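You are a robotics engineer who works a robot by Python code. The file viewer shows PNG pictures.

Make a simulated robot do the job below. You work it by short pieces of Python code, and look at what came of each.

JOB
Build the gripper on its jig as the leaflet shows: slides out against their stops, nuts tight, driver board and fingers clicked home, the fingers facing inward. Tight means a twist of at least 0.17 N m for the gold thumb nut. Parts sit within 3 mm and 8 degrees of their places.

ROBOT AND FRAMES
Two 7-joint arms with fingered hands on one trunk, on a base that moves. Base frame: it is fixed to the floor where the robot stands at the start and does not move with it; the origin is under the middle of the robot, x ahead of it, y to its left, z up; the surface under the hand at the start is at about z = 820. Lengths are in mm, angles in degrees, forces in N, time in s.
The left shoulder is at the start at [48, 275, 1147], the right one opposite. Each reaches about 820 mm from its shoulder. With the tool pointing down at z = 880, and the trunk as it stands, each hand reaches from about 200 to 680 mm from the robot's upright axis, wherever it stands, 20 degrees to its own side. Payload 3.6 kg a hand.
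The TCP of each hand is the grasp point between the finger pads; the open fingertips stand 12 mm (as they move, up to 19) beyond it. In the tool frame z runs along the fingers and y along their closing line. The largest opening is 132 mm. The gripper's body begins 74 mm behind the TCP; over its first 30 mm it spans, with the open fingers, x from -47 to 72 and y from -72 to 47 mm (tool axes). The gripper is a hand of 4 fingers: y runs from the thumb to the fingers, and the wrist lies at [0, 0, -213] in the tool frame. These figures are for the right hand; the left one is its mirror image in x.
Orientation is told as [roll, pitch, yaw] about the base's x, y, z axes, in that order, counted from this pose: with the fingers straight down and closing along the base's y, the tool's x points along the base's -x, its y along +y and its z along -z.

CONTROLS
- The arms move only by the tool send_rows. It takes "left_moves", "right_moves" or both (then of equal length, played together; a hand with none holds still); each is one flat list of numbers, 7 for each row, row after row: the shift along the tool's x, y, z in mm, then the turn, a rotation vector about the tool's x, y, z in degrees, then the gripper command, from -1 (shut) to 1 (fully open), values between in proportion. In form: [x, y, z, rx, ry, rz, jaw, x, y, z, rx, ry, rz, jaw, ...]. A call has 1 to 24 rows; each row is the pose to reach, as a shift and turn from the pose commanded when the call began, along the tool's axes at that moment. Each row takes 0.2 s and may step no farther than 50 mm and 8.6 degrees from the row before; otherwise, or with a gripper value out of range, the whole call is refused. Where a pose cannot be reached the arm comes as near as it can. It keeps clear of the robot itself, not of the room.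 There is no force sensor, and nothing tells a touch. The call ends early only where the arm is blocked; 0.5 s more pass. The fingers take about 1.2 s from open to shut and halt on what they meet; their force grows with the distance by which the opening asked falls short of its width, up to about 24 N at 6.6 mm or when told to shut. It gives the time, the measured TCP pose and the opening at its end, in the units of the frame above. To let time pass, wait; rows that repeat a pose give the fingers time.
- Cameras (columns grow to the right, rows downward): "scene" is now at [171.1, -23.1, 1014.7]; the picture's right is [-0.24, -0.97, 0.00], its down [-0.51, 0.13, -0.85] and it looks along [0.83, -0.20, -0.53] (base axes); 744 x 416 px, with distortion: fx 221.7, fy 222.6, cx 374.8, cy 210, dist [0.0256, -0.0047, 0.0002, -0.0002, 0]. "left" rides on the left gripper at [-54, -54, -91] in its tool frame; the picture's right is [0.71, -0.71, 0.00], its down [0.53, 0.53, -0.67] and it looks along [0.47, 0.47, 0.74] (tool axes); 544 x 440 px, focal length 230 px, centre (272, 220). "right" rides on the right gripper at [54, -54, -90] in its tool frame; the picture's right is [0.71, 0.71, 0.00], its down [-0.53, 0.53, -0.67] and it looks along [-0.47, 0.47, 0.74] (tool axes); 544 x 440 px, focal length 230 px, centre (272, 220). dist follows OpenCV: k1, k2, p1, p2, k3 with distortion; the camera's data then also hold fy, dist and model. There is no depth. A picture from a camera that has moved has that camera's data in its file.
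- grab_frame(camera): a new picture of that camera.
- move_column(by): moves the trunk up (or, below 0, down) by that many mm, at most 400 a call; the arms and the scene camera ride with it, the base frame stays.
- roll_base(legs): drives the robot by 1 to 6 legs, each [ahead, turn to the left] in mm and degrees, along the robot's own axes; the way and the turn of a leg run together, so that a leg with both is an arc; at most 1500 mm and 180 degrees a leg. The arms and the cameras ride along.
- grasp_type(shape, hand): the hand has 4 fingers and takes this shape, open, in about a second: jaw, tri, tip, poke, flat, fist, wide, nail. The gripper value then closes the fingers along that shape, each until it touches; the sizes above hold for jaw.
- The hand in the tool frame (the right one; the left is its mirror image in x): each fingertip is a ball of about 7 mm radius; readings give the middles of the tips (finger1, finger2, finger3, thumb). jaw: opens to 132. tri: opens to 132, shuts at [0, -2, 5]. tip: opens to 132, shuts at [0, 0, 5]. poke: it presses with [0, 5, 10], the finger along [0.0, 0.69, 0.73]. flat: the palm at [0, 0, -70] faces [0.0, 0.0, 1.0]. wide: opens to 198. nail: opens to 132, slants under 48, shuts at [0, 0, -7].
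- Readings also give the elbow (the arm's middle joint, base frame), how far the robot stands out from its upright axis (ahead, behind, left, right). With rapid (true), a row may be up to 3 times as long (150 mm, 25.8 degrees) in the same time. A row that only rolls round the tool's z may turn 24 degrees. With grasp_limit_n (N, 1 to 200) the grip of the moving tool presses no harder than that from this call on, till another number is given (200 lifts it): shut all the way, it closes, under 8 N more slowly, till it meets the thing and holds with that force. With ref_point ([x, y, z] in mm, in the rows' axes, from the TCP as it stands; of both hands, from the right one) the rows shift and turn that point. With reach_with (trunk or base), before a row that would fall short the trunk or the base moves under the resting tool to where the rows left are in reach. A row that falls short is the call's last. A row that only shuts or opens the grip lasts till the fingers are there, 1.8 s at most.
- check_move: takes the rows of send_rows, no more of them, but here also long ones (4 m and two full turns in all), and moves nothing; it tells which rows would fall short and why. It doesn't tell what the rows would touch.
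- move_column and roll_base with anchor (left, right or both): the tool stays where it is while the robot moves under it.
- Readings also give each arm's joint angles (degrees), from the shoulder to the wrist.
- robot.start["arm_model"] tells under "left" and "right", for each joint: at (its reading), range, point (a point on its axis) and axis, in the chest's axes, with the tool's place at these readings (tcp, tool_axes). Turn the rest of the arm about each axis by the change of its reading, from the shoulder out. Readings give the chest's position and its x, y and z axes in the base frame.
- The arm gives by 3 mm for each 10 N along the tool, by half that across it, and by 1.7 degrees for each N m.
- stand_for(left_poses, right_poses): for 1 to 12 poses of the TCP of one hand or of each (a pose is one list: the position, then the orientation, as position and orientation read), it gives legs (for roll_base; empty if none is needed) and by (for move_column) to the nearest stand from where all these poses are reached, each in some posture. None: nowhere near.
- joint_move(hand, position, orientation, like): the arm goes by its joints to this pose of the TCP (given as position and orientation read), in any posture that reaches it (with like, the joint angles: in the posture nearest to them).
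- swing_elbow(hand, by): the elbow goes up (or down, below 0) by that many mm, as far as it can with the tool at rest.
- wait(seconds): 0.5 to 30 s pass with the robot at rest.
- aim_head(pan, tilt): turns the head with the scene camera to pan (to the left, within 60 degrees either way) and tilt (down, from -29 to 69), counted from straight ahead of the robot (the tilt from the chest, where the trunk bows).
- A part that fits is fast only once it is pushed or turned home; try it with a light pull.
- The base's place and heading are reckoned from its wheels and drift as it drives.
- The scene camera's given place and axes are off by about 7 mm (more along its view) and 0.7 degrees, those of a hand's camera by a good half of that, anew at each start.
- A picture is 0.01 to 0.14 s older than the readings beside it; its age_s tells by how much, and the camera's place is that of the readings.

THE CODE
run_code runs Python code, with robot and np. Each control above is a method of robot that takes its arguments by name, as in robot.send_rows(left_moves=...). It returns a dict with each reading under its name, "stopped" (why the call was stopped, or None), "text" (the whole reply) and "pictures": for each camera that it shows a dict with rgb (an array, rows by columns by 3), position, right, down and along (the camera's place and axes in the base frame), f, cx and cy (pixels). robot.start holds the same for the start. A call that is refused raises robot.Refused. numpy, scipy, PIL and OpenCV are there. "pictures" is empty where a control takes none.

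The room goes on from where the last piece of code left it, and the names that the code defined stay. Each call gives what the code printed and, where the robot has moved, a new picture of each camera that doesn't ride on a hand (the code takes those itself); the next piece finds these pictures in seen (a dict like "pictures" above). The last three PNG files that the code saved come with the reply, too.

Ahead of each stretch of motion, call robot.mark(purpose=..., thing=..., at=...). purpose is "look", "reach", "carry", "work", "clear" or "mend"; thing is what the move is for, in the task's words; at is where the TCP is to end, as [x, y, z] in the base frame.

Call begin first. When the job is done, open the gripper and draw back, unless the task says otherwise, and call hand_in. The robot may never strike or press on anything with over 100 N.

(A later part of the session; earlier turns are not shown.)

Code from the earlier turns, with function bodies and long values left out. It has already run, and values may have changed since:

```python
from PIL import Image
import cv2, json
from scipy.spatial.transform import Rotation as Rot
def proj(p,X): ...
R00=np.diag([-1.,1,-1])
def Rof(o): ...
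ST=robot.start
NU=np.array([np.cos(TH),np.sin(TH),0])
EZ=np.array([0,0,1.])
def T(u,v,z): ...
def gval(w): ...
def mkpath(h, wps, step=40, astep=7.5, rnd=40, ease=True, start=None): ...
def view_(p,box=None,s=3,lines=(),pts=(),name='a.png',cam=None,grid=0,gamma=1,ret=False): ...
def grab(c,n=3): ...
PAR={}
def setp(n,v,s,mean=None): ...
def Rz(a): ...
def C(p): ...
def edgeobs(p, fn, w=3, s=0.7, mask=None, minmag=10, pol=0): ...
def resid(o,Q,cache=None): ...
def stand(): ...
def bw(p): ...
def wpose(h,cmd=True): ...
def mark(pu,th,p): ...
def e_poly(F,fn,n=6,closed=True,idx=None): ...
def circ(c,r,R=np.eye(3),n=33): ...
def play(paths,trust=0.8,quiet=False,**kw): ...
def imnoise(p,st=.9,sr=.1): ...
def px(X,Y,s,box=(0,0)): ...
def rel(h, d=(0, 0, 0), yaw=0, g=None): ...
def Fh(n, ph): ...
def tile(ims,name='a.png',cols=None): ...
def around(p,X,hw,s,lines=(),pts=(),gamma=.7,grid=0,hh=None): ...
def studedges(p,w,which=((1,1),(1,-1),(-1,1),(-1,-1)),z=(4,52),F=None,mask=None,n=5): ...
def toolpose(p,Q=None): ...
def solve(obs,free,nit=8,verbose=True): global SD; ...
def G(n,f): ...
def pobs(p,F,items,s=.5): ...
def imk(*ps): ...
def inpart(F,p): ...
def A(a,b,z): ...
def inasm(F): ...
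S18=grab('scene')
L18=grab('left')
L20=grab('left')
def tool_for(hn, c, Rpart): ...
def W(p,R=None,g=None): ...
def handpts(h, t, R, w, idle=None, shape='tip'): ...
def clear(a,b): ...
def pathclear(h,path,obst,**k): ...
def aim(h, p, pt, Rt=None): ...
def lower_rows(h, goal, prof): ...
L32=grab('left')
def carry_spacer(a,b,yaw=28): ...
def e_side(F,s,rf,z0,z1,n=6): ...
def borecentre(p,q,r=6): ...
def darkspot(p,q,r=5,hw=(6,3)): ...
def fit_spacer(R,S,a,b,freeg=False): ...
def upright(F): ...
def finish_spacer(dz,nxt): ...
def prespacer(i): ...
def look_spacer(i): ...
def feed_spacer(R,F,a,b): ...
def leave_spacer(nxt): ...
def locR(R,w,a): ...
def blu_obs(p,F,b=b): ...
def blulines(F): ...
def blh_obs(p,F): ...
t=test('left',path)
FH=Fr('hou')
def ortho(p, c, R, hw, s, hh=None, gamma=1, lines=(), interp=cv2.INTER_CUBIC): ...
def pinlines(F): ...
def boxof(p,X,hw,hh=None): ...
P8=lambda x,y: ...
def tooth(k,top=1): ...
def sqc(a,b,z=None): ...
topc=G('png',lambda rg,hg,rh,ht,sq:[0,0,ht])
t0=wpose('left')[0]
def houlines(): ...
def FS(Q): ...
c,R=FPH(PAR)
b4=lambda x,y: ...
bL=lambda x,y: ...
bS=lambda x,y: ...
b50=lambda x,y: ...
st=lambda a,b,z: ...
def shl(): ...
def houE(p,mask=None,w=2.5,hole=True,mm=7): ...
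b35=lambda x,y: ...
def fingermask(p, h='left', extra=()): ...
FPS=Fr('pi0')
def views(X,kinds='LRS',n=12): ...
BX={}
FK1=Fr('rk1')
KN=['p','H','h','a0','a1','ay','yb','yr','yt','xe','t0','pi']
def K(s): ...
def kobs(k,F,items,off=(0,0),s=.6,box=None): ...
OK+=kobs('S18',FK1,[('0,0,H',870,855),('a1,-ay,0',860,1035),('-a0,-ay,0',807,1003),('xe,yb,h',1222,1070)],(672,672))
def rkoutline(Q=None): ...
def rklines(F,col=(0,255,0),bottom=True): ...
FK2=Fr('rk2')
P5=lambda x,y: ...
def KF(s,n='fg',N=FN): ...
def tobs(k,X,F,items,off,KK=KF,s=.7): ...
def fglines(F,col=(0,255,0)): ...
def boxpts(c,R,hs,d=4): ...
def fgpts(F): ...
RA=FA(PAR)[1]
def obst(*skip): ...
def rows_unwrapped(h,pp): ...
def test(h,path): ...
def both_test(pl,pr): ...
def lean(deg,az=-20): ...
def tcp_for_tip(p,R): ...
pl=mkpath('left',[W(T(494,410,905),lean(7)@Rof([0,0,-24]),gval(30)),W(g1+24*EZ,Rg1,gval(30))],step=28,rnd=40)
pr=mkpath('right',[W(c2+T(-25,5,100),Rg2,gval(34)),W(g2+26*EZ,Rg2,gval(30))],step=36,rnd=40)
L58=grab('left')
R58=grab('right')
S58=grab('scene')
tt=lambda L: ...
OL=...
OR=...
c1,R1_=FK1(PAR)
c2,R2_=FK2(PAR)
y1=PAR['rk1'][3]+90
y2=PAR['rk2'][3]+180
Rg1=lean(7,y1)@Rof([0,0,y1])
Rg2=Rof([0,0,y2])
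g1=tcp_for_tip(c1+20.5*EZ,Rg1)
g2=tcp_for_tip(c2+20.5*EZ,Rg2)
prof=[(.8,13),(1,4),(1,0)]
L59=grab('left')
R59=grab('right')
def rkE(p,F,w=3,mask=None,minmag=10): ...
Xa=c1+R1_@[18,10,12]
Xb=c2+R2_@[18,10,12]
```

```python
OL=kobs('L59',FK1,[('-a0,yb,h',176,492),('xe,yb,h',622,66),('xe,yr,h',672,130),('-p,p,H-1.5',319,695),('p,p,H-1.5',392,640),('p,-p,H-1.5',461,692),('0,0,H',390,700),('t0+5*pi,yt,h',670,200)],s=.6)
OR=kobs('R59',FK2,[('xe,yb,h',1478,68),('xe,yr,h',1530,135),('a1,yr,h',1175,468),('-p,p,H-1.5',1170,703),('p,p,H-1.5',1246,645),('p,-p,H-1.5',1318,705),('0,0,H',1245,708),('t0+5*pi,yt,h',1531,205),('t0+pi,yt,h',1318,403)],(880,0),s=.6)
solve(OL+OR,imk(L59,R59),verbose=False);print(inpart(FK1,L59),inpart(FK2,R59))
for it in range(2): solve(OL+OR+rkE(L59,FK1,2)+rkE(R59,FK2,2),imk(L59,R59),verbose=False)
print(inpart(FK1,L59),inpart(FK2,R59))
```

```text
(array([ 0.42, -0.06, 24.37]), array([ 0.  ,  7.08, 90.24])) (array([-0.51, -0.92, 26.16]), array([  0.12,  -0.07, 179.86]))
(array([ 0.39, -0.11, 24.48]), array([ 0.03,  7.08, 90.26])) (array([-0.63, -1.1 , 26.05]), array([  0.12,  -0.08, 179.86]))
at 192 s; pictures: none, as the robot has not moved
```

```python
play({'left':[rel('left',g=-1)],'right':[rel('right',g=-1)]},trust=0,grasp_limit_n=14)
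print(ST['left_fingertips'],ST['right_fingertips'])
assert 7<ST['right_grip_width']<12.5 and 7<ST['left_grip_width']<12.5
t0=wpose('right')[0]
yE=PAR['hou'][3]+180
hv=A(-35.5,0.3,63+25.7)
pr=mkpath('right',[W(t0+T(-3,0,45),Rof([0,0,y2+6])),W(T(672,-125,935),Rof([0,0,85])),W(T(615,0,950),Rof([0,0,165])),W(hv+T(0,-6,22),Rof([0,0,yE-6])),W(hv,Rof([0,0,yE]))],step=30,astep=8.3,rnd=30)
print(len(pr),test('right',pr),pathclear('right',pr,obst()))
def heldclear(h,path,pts,ob):
    return np.array([clear(np.c_[bw(p)+pts@(stand()[0]@R).T,np.zeros(len(pts))],ob)[0] for p,R,g in path])
V=rkoutline();rp=np.array([[x,y,z] for x,y in np.vstack([V,[[x,21.9] for x in range(0,48,6)]]) for z in(0,9)])
t,R=toolpose(R59);rpt=(c2+rp@R2_.T-t)@R
print(heldclear('right',pr,rpt,obst()))
```

```text
left t 193.9 uvz [492.1 444.3 846.3] eul [ -0.    7.  -19.9] err(uvz) cam [ 0.3 -0.5  0.2] read [ 0.3 -0.2 -0.7] [-0.1  0.   0.1] w 6.7 q [  57   65  -68  139 -100   86    0]
right t 193.9 uvz [ 712.8 -193.8  846. ] eul [ 0.1 -0.1 15.2] err(uvz) cam [0.3 0.  0.3] read [1.2 0.1 0.7] [-0.  -0.1  0. ] w 6.1 q [ 65  61 -65  76 -95  82  78]
[[-89.2, -0.4, -4.5], [-0.4, 7.9, 5.7], [89.4, 0.7, -4.6], [0.4, -8.9, 5.4]] [[88.2, 0.1, -2.1], [0.7, 7.1, 4.9], [-86.9, -0.4, -2.0], [0.1, -9.3, 4.4]]
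Traceback (most recent call last):
  File "code135", line 4, in <module>
    assert 7<ST['right_grip_width']<12.5 and 7<ST['left_grip_width']<12.5
           ^^^^^^^^^^^^^^^^^^^^^^^^^^^^^^^^^^^^^^^^^^^^^^^^^^^^^^^^^^^^^^
AssertionError
at 194 s; pictures: scene
```

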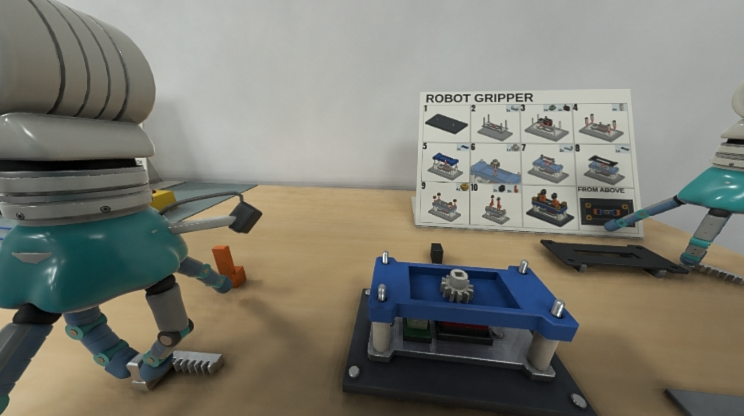

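```python
L60=grab('left');R60=grab('right');S60=grab('scene')
for p in(L60,R60,S60): imnoise(p)
BX['L60']=(boxof(L60,Xa,80),5.5);BX['R60']=(boxof(R60,Xb,80),5.5)
tile([around(L60,Xa,80,5.5,gamma=.8),around(R60,Xb,80,5.5,gamma=.8)],'a.png')
tile([around(S60,c1+20*EZ,45,9,gamma=.8),around(S60,c2+20*EZ,45,9,gamma=.8)],'b.png')
```

```text
at 194 s; pictures: a.png, b.png
```

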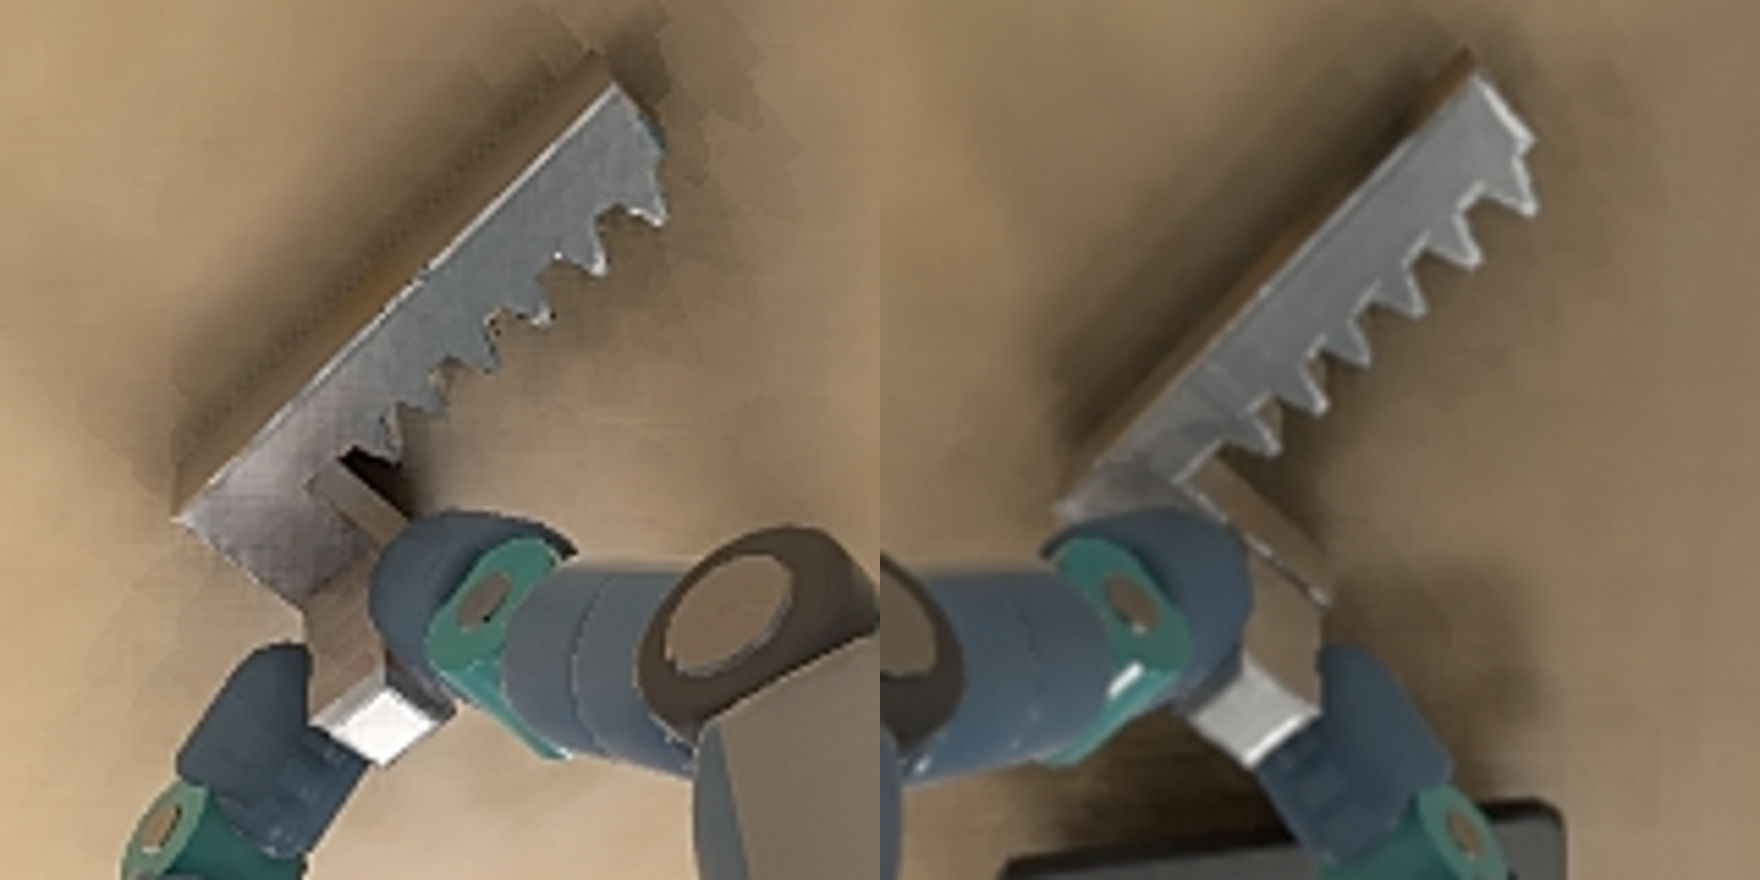

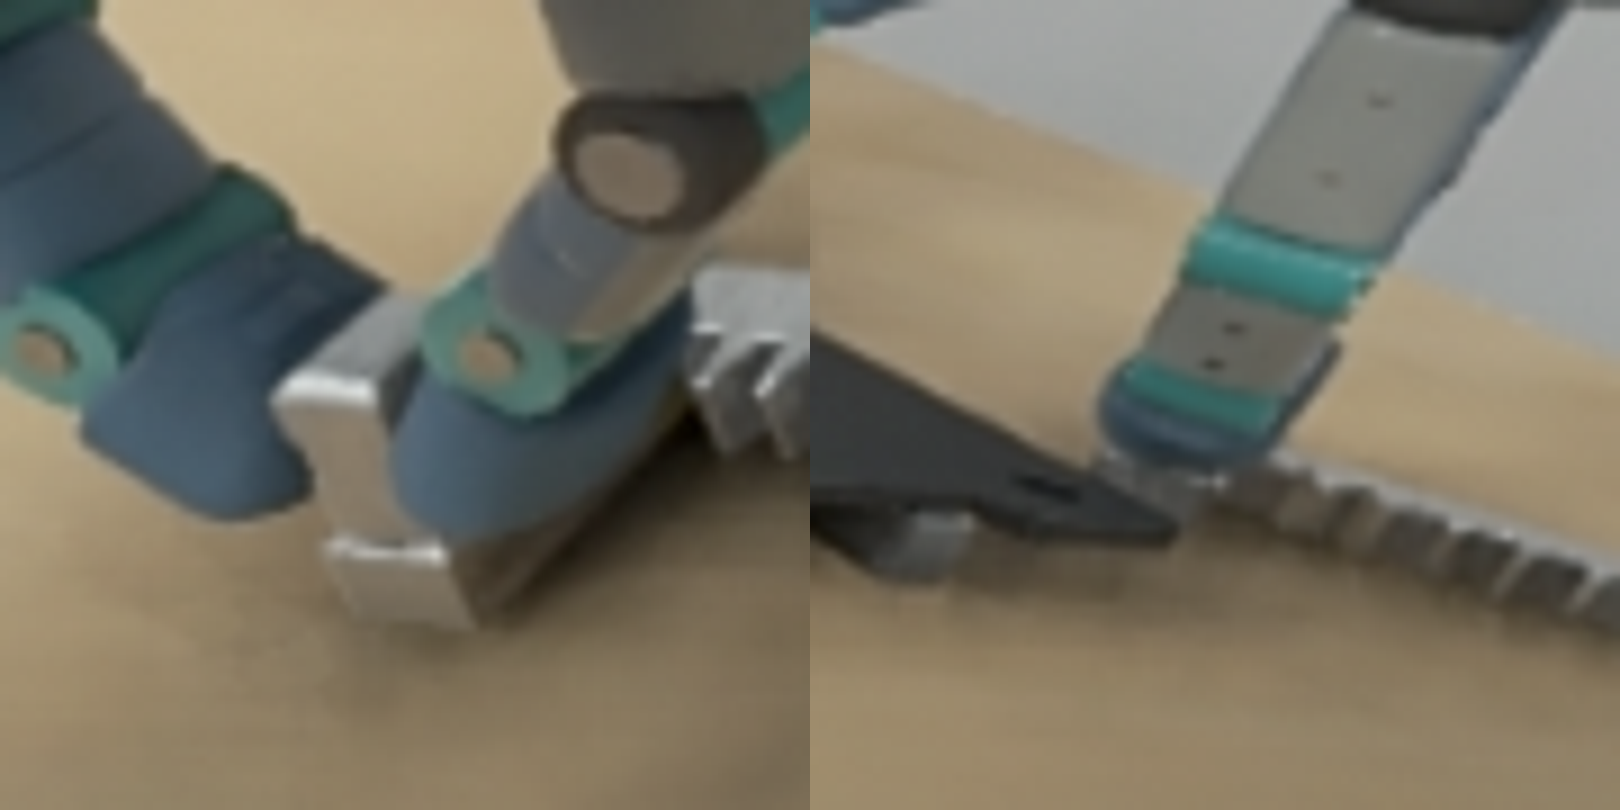

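```python
t0=wpose('right')[0]
yE=PAR['hou'][3]+180
hv=A(-35.5,0.3,63+25.7)
pr=mkpath('right',[W(t0+T(-3,0,45),Rof([0,0,y2+6])),W(T(672,-125,935),Rof([0,0,85])),W(T(615,0,950),Rof([0,0,165])),W(hv+T(0,-6,22),Rof([0,0,yE-6])),W(hv,Rof([0,0,yE]))],step=30,astep=8.3,rnd=30)
ok=test('right',pr);pc=pathclear('right',pr,obst());print(len(pr),ok,pc)
def heldclear(h,path,pts,ob):
    return np.array([clear(np.c_[bw(p)+pts@(stand()[0]@R).T,np.zeros(len(pts))],ob)[0] for p,R,g in path])
V=rkoutline();rp=np.array([[x,y,z] for x,y in np.vstack([V,[[x,21.9] for x in range(0,48,6)]]) for z in(0,9)])
t,R=toolpose(R59);rpt=(c2+rp@R2_.T-t)@R
hc_=heldclear('right',pr,rpt,obst());print(hc_)
lh=handpts('left',*wpose('left'),10);print(pathclear('right',pr,lh))
```

```text
30 every row is in reach [ 21.4  43.3  50.2  56.2  61.8  67.5  73.3  78.6  83.   87.1  90.9  92.3  93.9  95.5  97.   98.5 100.1 101.5 103.3  95.5  82.2  70.1  58.9  47.9
  39.7  35.7  32.4  35.2  34.8  21.8]
[22.1 33.5 38.3 43.  48.7 54.5 60.2 65.6 70.  73.9 77.  78.8 80.4 81.9 83.5 85.1 86.7 89.  94.5 81.  65.7 49.7 36.3 23.  18.9 21.2 20.2 19.8 13.
  5.6]
[531.9 527.2 508.7 487.5 466.9 448.1 431.4 416.9 404.8 393.9 384.  376.2 370.8 367.5 366.1 366.  358.4 342.9 324.7 300.6 277.4 256.  236.8 220.3
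 206.6 181.2 156.8 135.4 118.8 114.4]
at 194 s; pictures: scene
```

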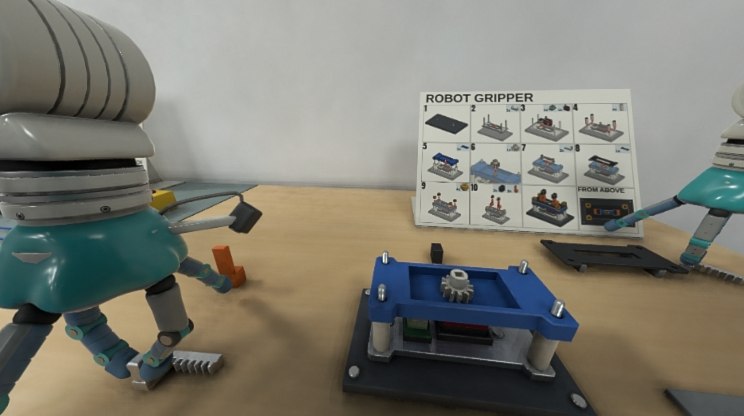

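```python
hv=A(-35.5,0.3,68+25.7)
pr=mkpath('right',[W(t0+T(-3,0,45),Rof([0,0,y2+12])),W(T(672,-125,930),Rof([0,0,85])),W(T(615,0,950),Rof([0,0,165])),W(hv+T(0,-8,18),Rof([0,0,yE-8])),W(hv,Rof([0,0,yE]))],step=28,astep=8.3,rnd=30)
print(len(pr),heldclear('right',pr,rpt,obst()).min())
mark('carry','slide (rack)',A(-36,0,44+25.7))
play({'right':pr})
R61=grab('right');S61=grab('scene')
for p in(R61,S61): imnoise(p)
t,R=toolpose(R59);M=R.T@R2_
def hpar(t,R,c,Rp):
    M=R00@R.T@Rp;yaw=np.degrees(np.arctan2(M[1,0],M[0,0]));v=Rot.from_matrix(M@Rz(-yaw)).as_rotvec(degrees=True);return np.r_[R.T@(c-t),yaw,v[0],v[1]]
setp('r2h',hpar(t,R,c2,R2_),[1.5,1.5,1.5,3,3,3]);F2H=Fh('r2h',R61);print(PAR['r2h'],inasm(F2H),ST['right_fingertips'])
view_(R61,None,2,name='a.png',gamma=.8)
view_(R61,(150,60,400,300),4,cam=C(R61),lines=houlines()+rklines(F2H,(255,255,0))+pinlines(FPS),name='b.png',gamma=.8)
```

```text
30 8.3
right t 200.9 uvz [552.1 150.2 932.8] eul [  -0.1   -0.  -110.4] err(uvz) cam [ 0.3  1.2 -0.1] read [1.  0.9 1.6] [ 0.   0.1 -0.2] w 5.9 q [ 83  33 -68 114 -92  94 -88]
[   0.66   -1.16   26.05 -179.86   -0.12    0.08] (array([-33.59,   1.22,  67.56]), array([ 0.17, -0.06, -0.27])) [[80.6, -0.1, 1.6], [0.7, 7.1, 4.9], [-74.7, -0.1, 4.3], [0.5, -9.4, 5.3]]
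at 201 s; pictures: scene, a.png, b.png
```

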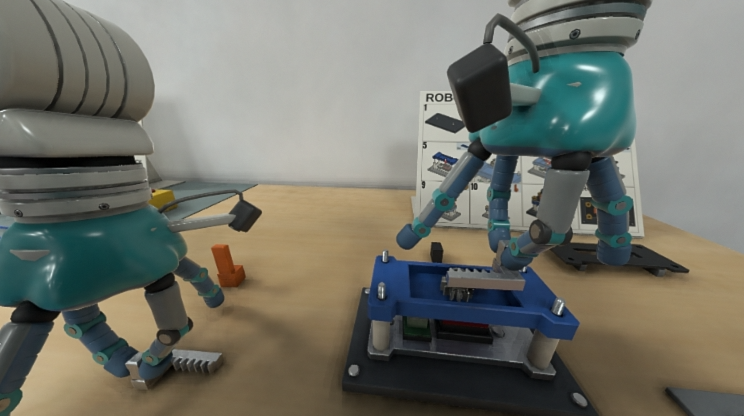

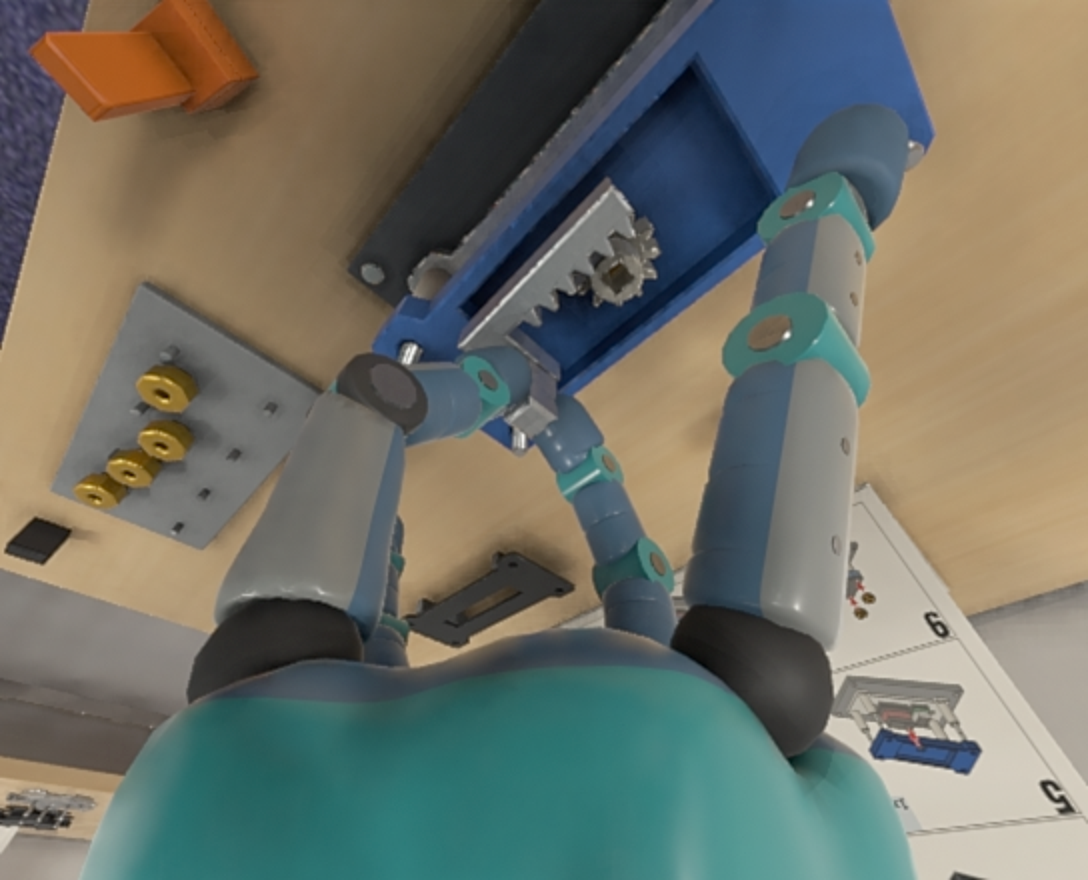

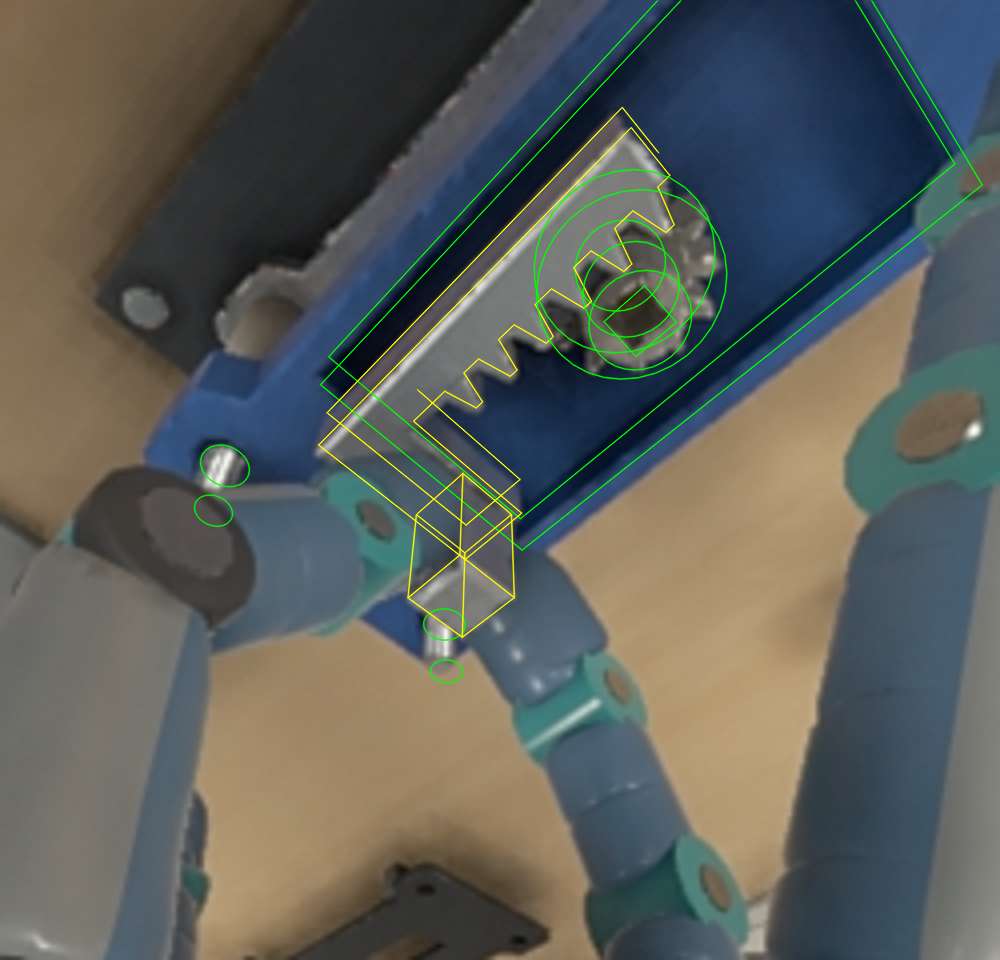

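```python
def occl(p,spheres=None,hulls=(),grow=2):
    c=C(p);m=np.zeros(p['rgb'].shape[:2],np.uint8)
    if spheres is not None:
        for x in spheres:
            d=(x[:3]-c['position'])@c['along'];D=np.linalg.norm(x[:3]-c['position'])
            if d<15 or D<x[3]+5 or d/D<.42: continue
            e=(x[:3]-c['position'])/D;a=np.cross(e,[.3,.5,.8]);a/=np.linalg.norm(a);ring=circ(x[:3],x[3],np.c_[a,np.cross(e,a),e],12)
            if ((ring-c['position'])@c['along']).min()<8: continue
            cv2.fillConvexPoly(m,np.round(proj(c,ring)).astype(np.int32),1)
    for Hh in hulls: cv2.fillConvexPoly(m,cv2.convexHull(np.round(proj(c,Hh)).astype(np.int32)),1)
    return cv2.dilate(m,np.ones((2*grow+1,2*grow+1),np.uint8))>0
def handnow(h,p):
    t,R=toolpose(p);ft=np.array(ST[h+'_fingertips']);w=ft[1,1]-ft[3,1]-13
    S=handpts(h,t,R,max(w,1),idle=[(abs(ft[0,0]),ft[0,2]),(abs(ft[2,0]),ft[2,2])]);return S
def rkhulls(F):
    p,H,h,a0,a1,ay,yb,yr,yt,xe,t0,pi=PAR['rkg'];c,R=F(PAR);bx=lambda x0,x1,y0,y1,z0,z1:c+np.array([[x,y,z] for x in(x0,x1) for y in(y0,y1) for z in(z0,z1)])@R.T
    return [bx(-a0,xe,yt,yb,0,h),bx(-a0,a1,-ay,yb,0,h),bx(-p,p,-p,p,h,H)]
def pinhulls(): return [np.vstack(pinlines(FPS)[:2]),np.vstack(pinlines(FPS)[2:4])]
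HS=handnow('right',R61)
mR=occl(R61,HS[:-5],rkhulls(F2H)+pinhulls(),3);mS=occl(S61,HS,rkhulls(F2H)+pinhulls(),2)
b4=lambda x,y:px(x,y,4,(150,60))
view_(R61,(225,80,345,225),8,cam=C(R61),name='a.png',gamma=.8,grid=10)
view_(S61,(400,235,570,325),7,cam=C(S61),name='b.png',gamma=.8,grid=10)
im=R61['rgb'].copy();im[mR]//=2;Image.fromarray(im).resize((1088,880)).save('c.png')
```

```text
at 201 s; pictures: a.png, b.png, c.png
```

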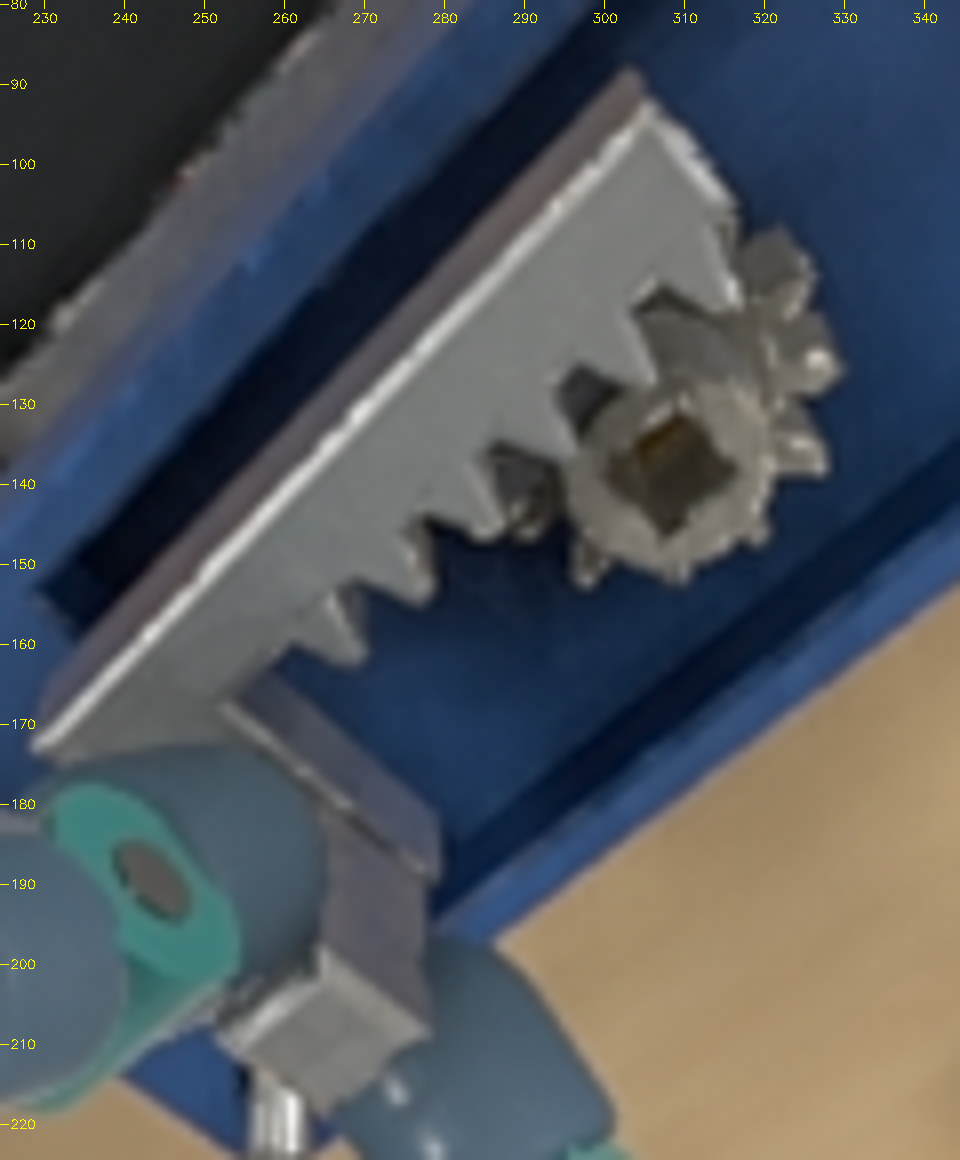

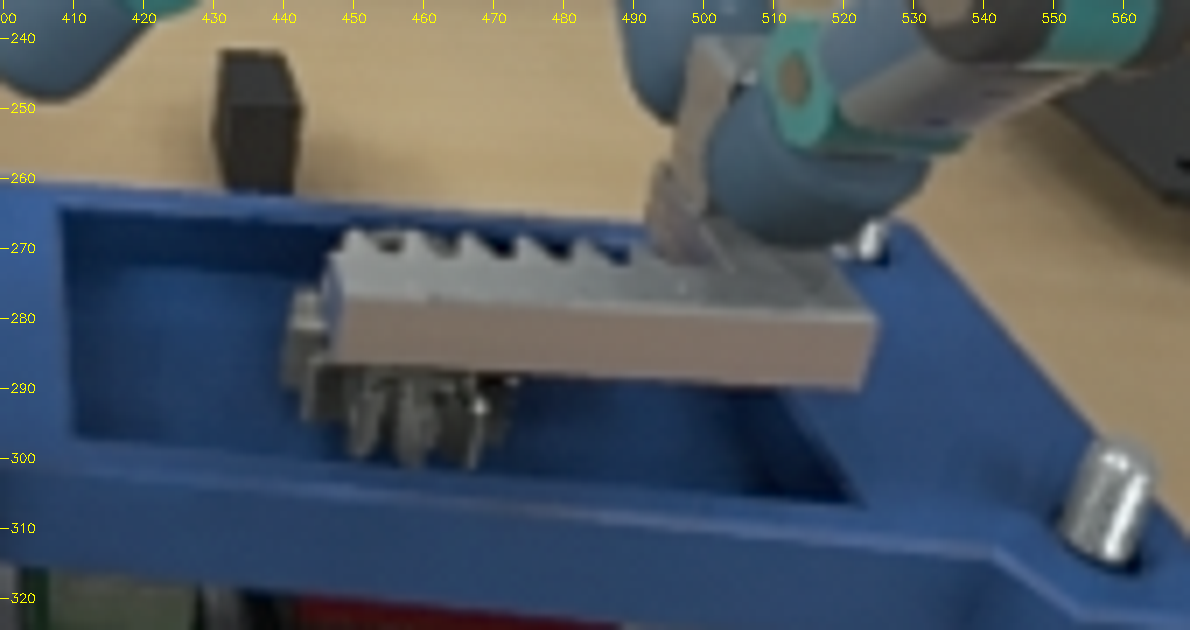

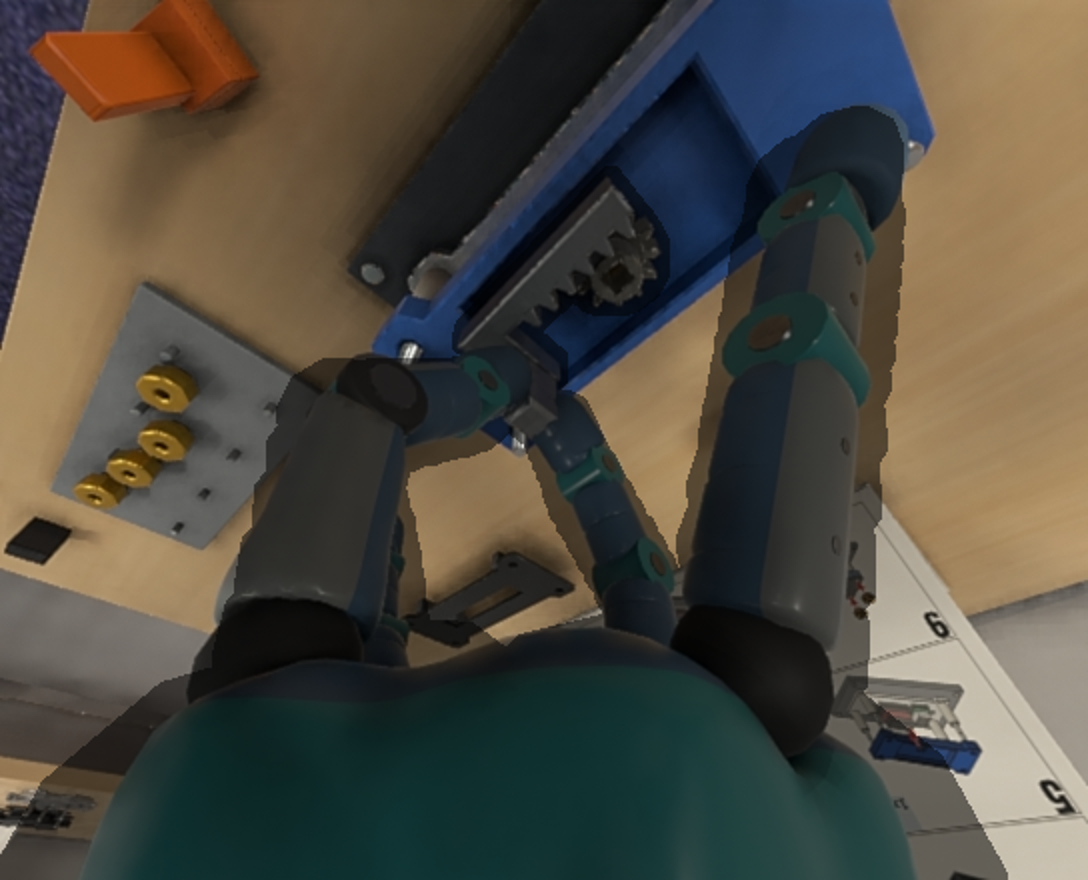

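```python
BX['R61']=((225,80),8);BX['S61']=((400,235),7)
ORk=kobs('R61',F2H,[('-a0,yb,h',29,747),('-a0,yb,0',46,692),('xe,yb,h',648,100),('xe,yb,0',631,66),('xe,yr,h',739,212),('a1,yr,h',220,705),('a1,-ay,h',440,877),('a1,-ay,0',439,830),('p,p,H-1.5',326,942),('p,-p,H-1.5',431,1032),('-p,p,H-1.5',216,1030),('t0,yt,h',360,660),('t0+pi,yt,h',426,600),('t0+2*pi,yt,h',495,538),('t0+5*pi,yt,h',739,305)],s=.5)
OSk=kobs('S61',F2H,[('-a0,yb,h',879,316),('-a0,yb,0',861,391),('xe,yb,h',344,294),('xe,yb,0',339,363),('t0+5*pi,yt,h',353,231),('t0+3*pi,yt,h',468,234),('t0+2*pi,yt,h',527,236),('t0+pi,yt,h',585,239)],s=.5)
b8=lambda x,y:px(x,y,8,(225,80));b7=lambda x,y:px(x,y,7,(400,235))
PKC=lambda a,b:G('blg',lambda l,w,d,h,r,rc:[a*l,b*w,0])
Op=pobs(R61,FPS,[(topc,b8(672,477))],.5)+pobs(R61,FH,[(PKC(-1,1),b8(36,592)),(PKC(1,1),px(696,54,2))],.6)+pobs(S61,FH,[(PKC(1,-1),b7(58,208)),(PKC(-1,1),b7(866,508))],.6)
solve(ORk+OSk+Op,['r2h']+imk(R61,S61),verbose=False)
for it in range(2):
    E=houE(R61,mR,2.2,False)+houE(S61,mS,2,False)+studedges(S61,2,which=((1,1),(1,-1),(-1,1)),z=(56,64),n=3)+studedges(R61,2.5,which=((-1,1),(-1,-1)),z=(57,61),n=2)
    solve(ORk+OSk+Op+E,['r2h']+imk(R61,S61),verbose=it==1)
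print([np.round(resid(x,PAR),1).tolist() for x in ORk+OSk+Op]);print('rack',inasm(F2H),'housing',inasm(FH),[PAR[k].round(2) for k in imk(R61,S61)])
view_(R61,(150,0,420,260),4,cam=C(R61),lines=houlines()+rklines(F2H,(255,255,0))+pinlines(FPS),name='b.png',gamma=.8)
```

```text
r2h [  -0.31   -0.64   24.8  -179.78    0.8    -2.42] +- [0.15 0.19 0.37 0.26 0.61 0.47]
[[0.5, 0.0], [0.4, -0.7], [0.7, 0.4], [0.2, 0.5], [-1.1, -1.8], [0.5, -1.0], [0.1, 0.6], [-0.4, -1.5], [-0.5, 0.2], [-0.0, -0.3], [0.3, 0.4], [-0.5, 0.3], [-0.3, -0.4], [0.0, -1.1], [-0.9, -0.2], [0.2, -0.0], [0.2, -1.2], [0.2, 0.1], [-0.1, -0.5], [0.4, -0.0], [0.0, 0.1], [-0.3, 0.1], [-0.3, -0.1], [-0.1, -0.8], [-0.6, 0.6], [-0.1, -0.3], [0.0, -0.3], [-0.1, 0.2]]
rack (array([-34.63,  -0.31,  69.25]), array([-0.8 ,  2.47, -0.12])) housing (array([-0.29,  0.64, 53.76]), array([ 0.2 , -0.07, -0.22])) [array([ 0.74, -0.35,  0.36, -0.05, -0.04,  0.09]), array([ 0.98, -0.24, -0.37, -0.  , -0.02,  0.05])]
at 201 s; pictures: b.png
```

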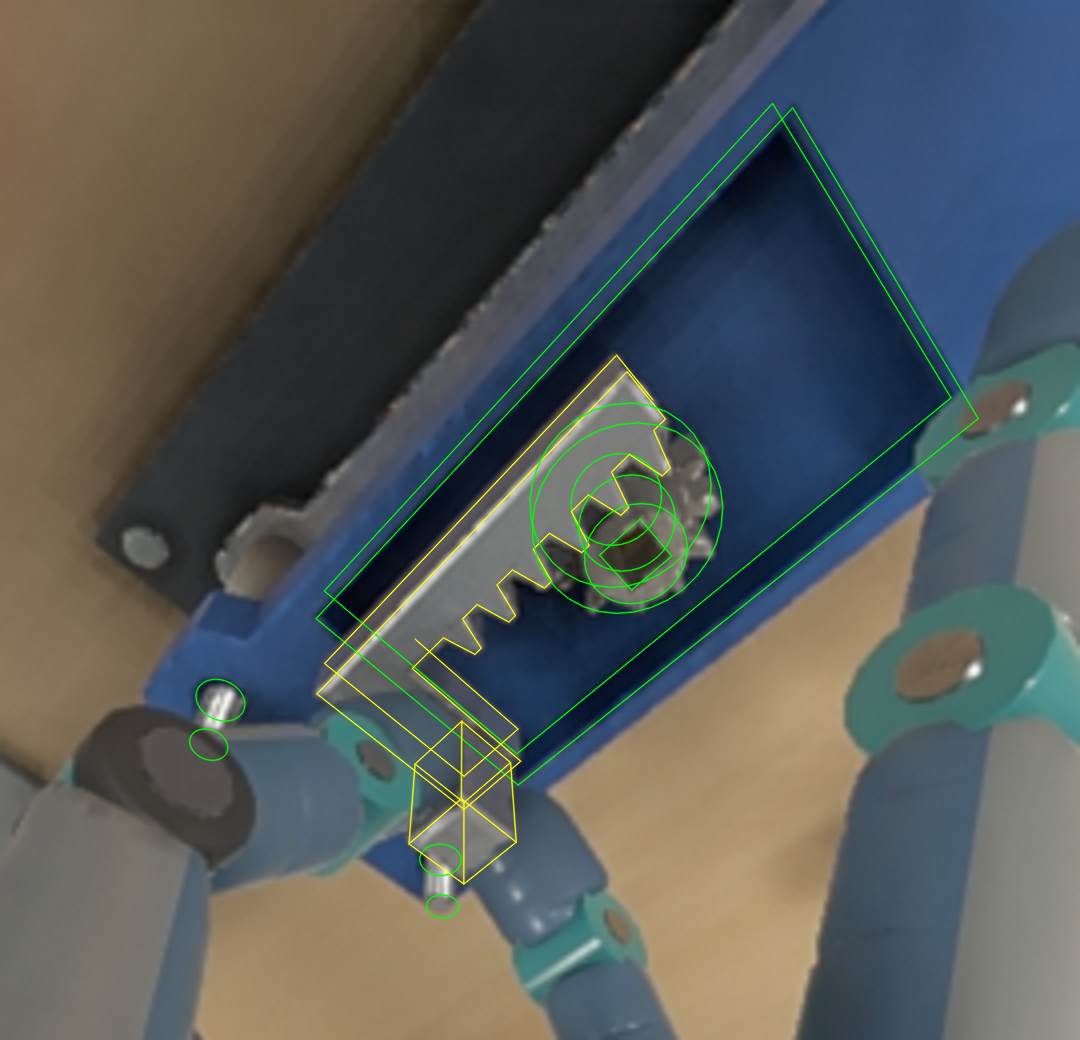

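```python
Rrk2=RA@Rz(-.2)
pt,Rt=tool_for('r2h',A(-35.6,.5,56.5),Rrk2)
goal=aim('right',R61,pt,Rt)
play({'right':lower_rows('right',goal,[(.7,7),(1,2),(1,0)])},trust=0)
R62=grab('right');S62=grab('scene')
for p in(R62,S62): imnoise(p)
F2B=Fh('r2h',R62)
def fit_rack(h,p,s,F,hn,free_hand=False,extra=(),hull=()):
    HS=handnow(h,p)
    for it,w in enumerate((4,2.5,2)):
        mR=occl(p,HS[:-5],rkhulls(F)+pinhulls()+list(hull),3);mS=occl(s,HS,rkhulls(F)+pinhulls()+list(hull),2)
        E=houE(p,mR,w,False)+houE(s,mS,min(w,2.5),False)+studedges(s,2,z=(56,64),n=3,mask=mS)
        if it>0:
            mh=occl(s,HS,(),1)
            E+=[edgeobs(s,e_poly(F,K('[[xe,yb,h],[-a0,yb,h],[-a0,yb,0],[xe,yb,0],[xe,yb,h]]') if F(PAR)[1][:,1]@NU<0 else K('[[xe,yr,h],[xe,yb,h],[-a0,yb,h],[-a0,p,h]]'),5,False),2,mask=mh,minmag=12)]
        solve(E+list(extra),imk(p,s),verbose=False)
    print('rack',inasm(F),[PAR[k].round(2) for k in imk(p,s)])
fit_rack('right',R62,S62,F2B,'r2h')
view_(R62,(190,20,420,240),4.5,cam=C(R62),lines=houlines()+rklines(F2B,(255,255,0))+pinlines(FPS),name='a.png',gamma=.8)
tile([view_(S62,(400,245,570,325),7,cam=C(S62),gamma=.8,ret=True),view_(S62,(400,245,570,325),7,cam=C(S62),lines=houlines()+rklines(F2B,(255,255,0)),gamma=.8,ret=True)],'b.png',1)
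```

```text
right t 202.0 uvz [550.6 148.  921.1] eul [  -0.5    2.4 -110.4] err(uvz) cam [-0.9  0.7  1. ] read [0.8 1.2 0.2] [-0.2 -0.3 -0.1] w 5.9 q [ 80  35 -68 115 -94  92 -89]
rack (array([-34.77,   3.82,  55.76]), array([-0.29,  0.05, -0.25])) [array([-0.93,  1.32, -1.36,  0.03,  0.05,  0.01]), array([-0.32,  0.24,  0.46, -0.  , -0.02,  0.02])]
at 202 s; pictures: scene, a.png, b.png
```

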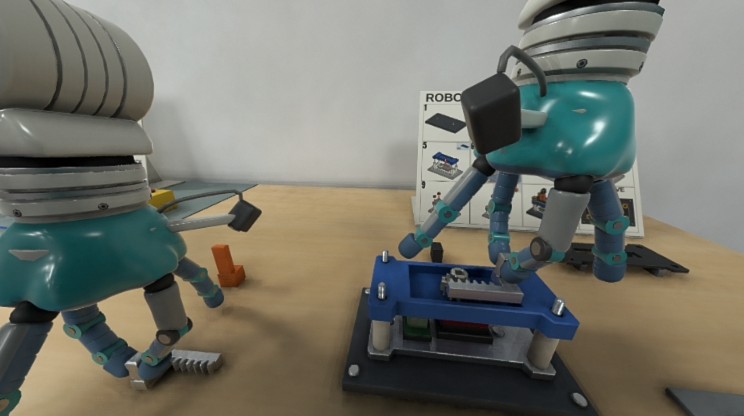

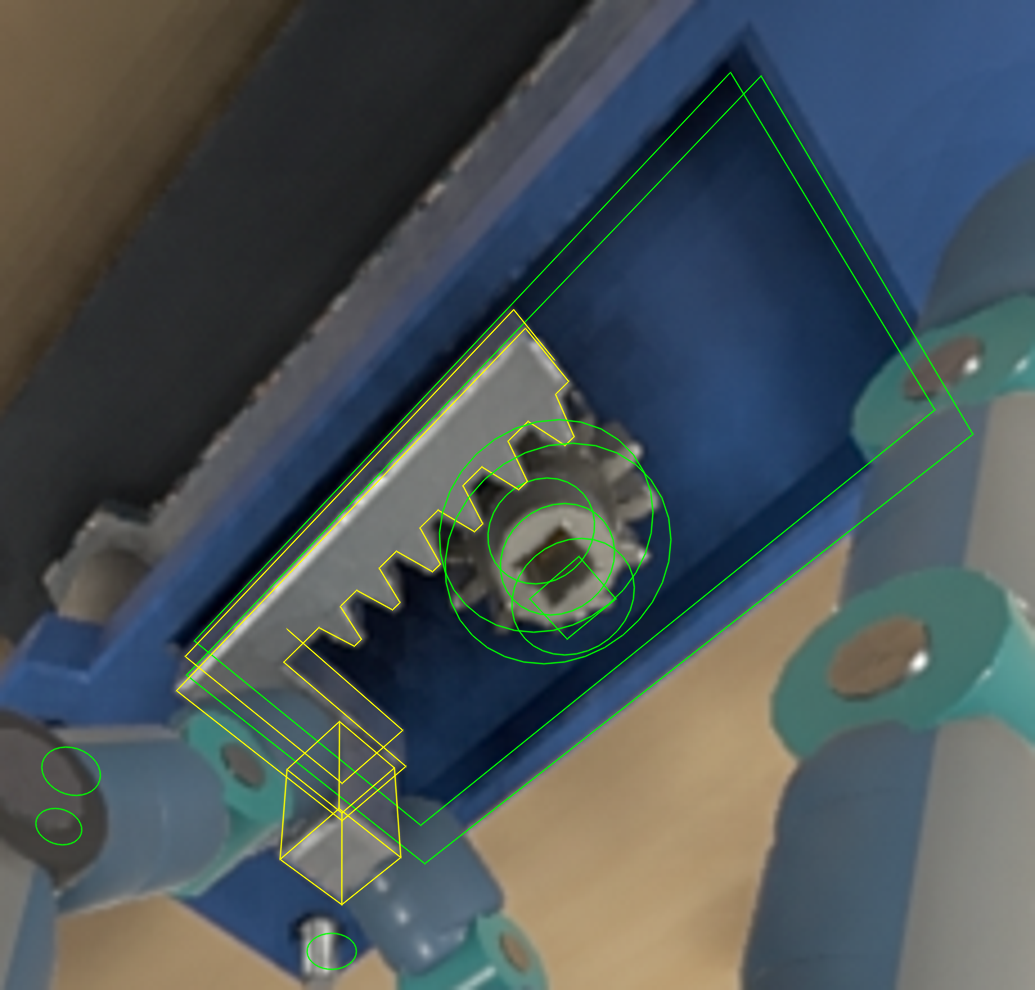

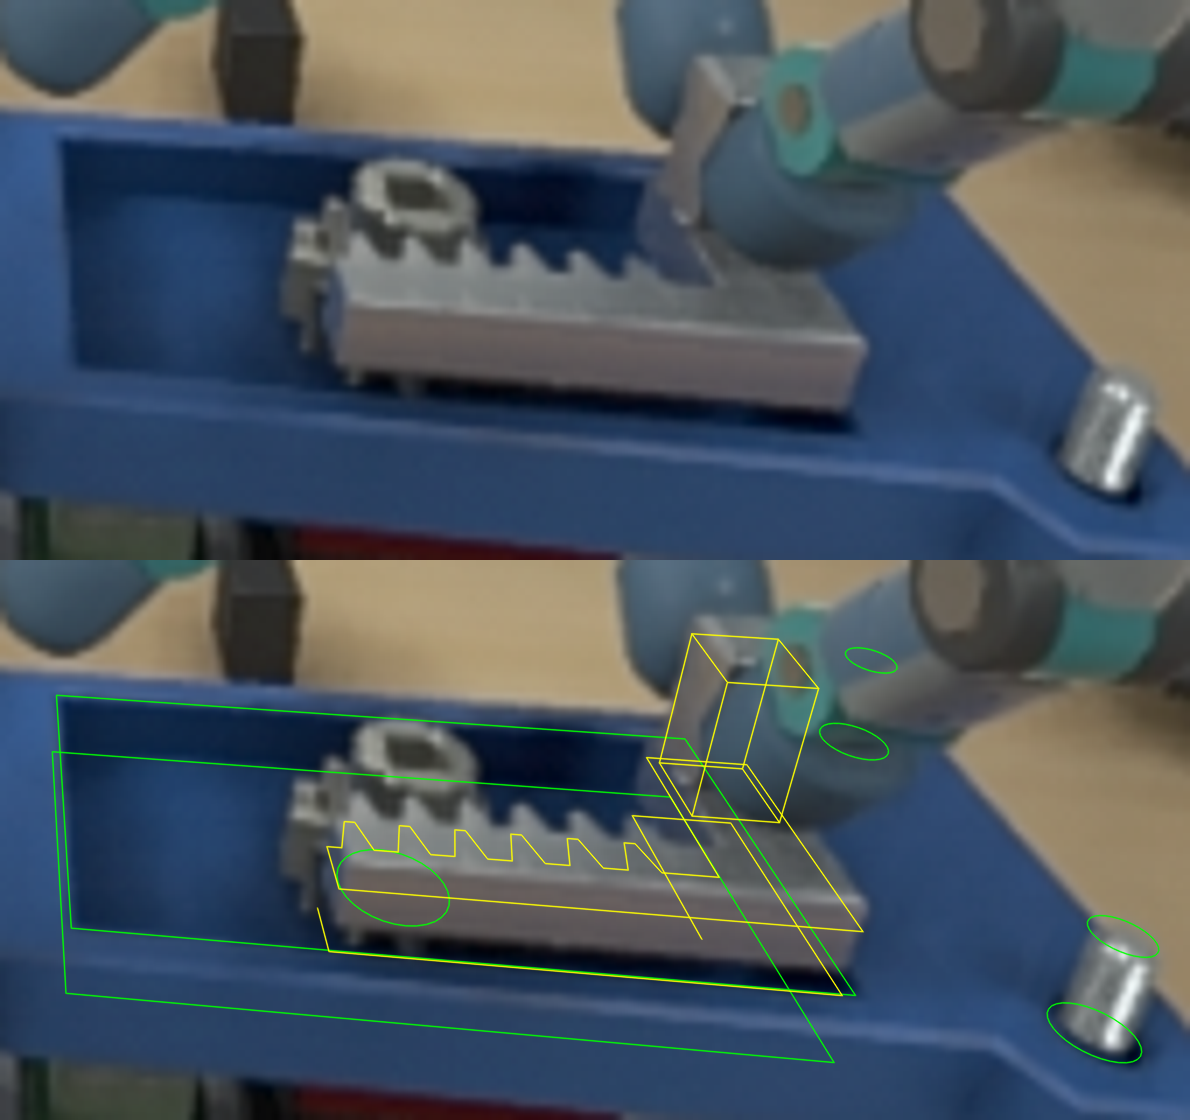

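```python
for k in imk(R62,S62): PAR[k][:]=0
BX['S62']=((400,245),7);b45=lambda x,y:px(x,y,4.5,(190,20));b7=lambda x,y:px(x,y,7,(400,245))
OSk2=kobs('S62',F2B,[('-a0,yb,h',868,342),('-a0,yb,0',851,412),('xe,yb,h',347,305),('xe,yb,0',341,367)]+[('t0+%d*pi,yt,h'%i,x,y) for i,x,y in((5,356,238),(4,412,240),(3,466,242),(2,522,247),(1,580,254),(0,637,260))],s=.5)
Op2=pobs(R62,FPS,[(topc,b45(560,563))],.5)+pobs(R62,FH,[(PKC(-1,1),b45(163,645)),(PKC(1,1),b45(750,22))],.6)+pobs(S62,FH,[(PKC(1,-1),b7(58,138)),(PKC(-1,1),b7(862,432))],.6)+pobs(S62,FPS,[(topc,b7(413,190))],.5)
solve(OSk2+Op2,imk(R62,S62),verbose=False);print(inasm(F2B))
HS=handnow('right',R62)
for it in range(2):
    mR=occl(R62,HS[:-5],rkhulls(F2B)+pinhulls(),3);mS=occl(S62,HS,rkhulls(F2B)+pinhulls(),2)
    E2=houE(R62,mR,1.8,False)+houE(S62,mS,1.8,False)+studedges(S62,2,z=(56,64),n=3,mask=mS)
    solve(ORk+OSk+Op+E+OSk2+Op2+E2,['r2h']+imk(R61,S61,R62,S62),verbose=it==1)
print([np.round(resid(x,PAR),1).tolist() for x in OSk2+Op2]);print('rack',inasm(F2B),[PAR[k].round(2) for k in imk(R62,S62)])
view_(R62,(190,20,420,240),4.5,cam=C(R62),lines=houlines()+rklines(F2B,(255,255,0))+pinlines(FPS),name='a.png',gamma=.8)
view_(S62,(400,245,570,325),7,cam=C(S62),lines=houlines()+rklines(F2B,(255,255,0)),gamma=.8,name='b.png')
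```

```text
(array([-36.27,   0.06,  56.61]), array([-0.4 ,  0.08, -0.26]))
r2h [  -0.48   -0.61   24.96 -179.94    0.84   -2.78] +- [0.14 0.18 0.33 0.25 0.58 0.4 ]
[[-0.2, -0.1], [-0.6, -1.0], [0.2, -0.4], [-0.3, -0.4], [0.4, -0.1], [0.2, 0.2], [0.3, 0.4], [0.2, 0.3], [-0.1, -0.2], [-0.2, -0.5], [0.1, 0.0], [1.7, -0.1], [-0.1, 0.2], [-0.2, -0.4], [-0.2, 0.7], [0.0, 0.7]]
rack (array([-36.45,  -0.03,  56.64]), array([-0.47,  0.45, -0.39])) [array([ 1.88, -1.25, -0.48, -0.05, -0.07,  0.04]), array([ 0.37,  0.05,  0.01,  0.01, -0.02,  0.01])]
at 202 s; pictures: a.png, b.png
```

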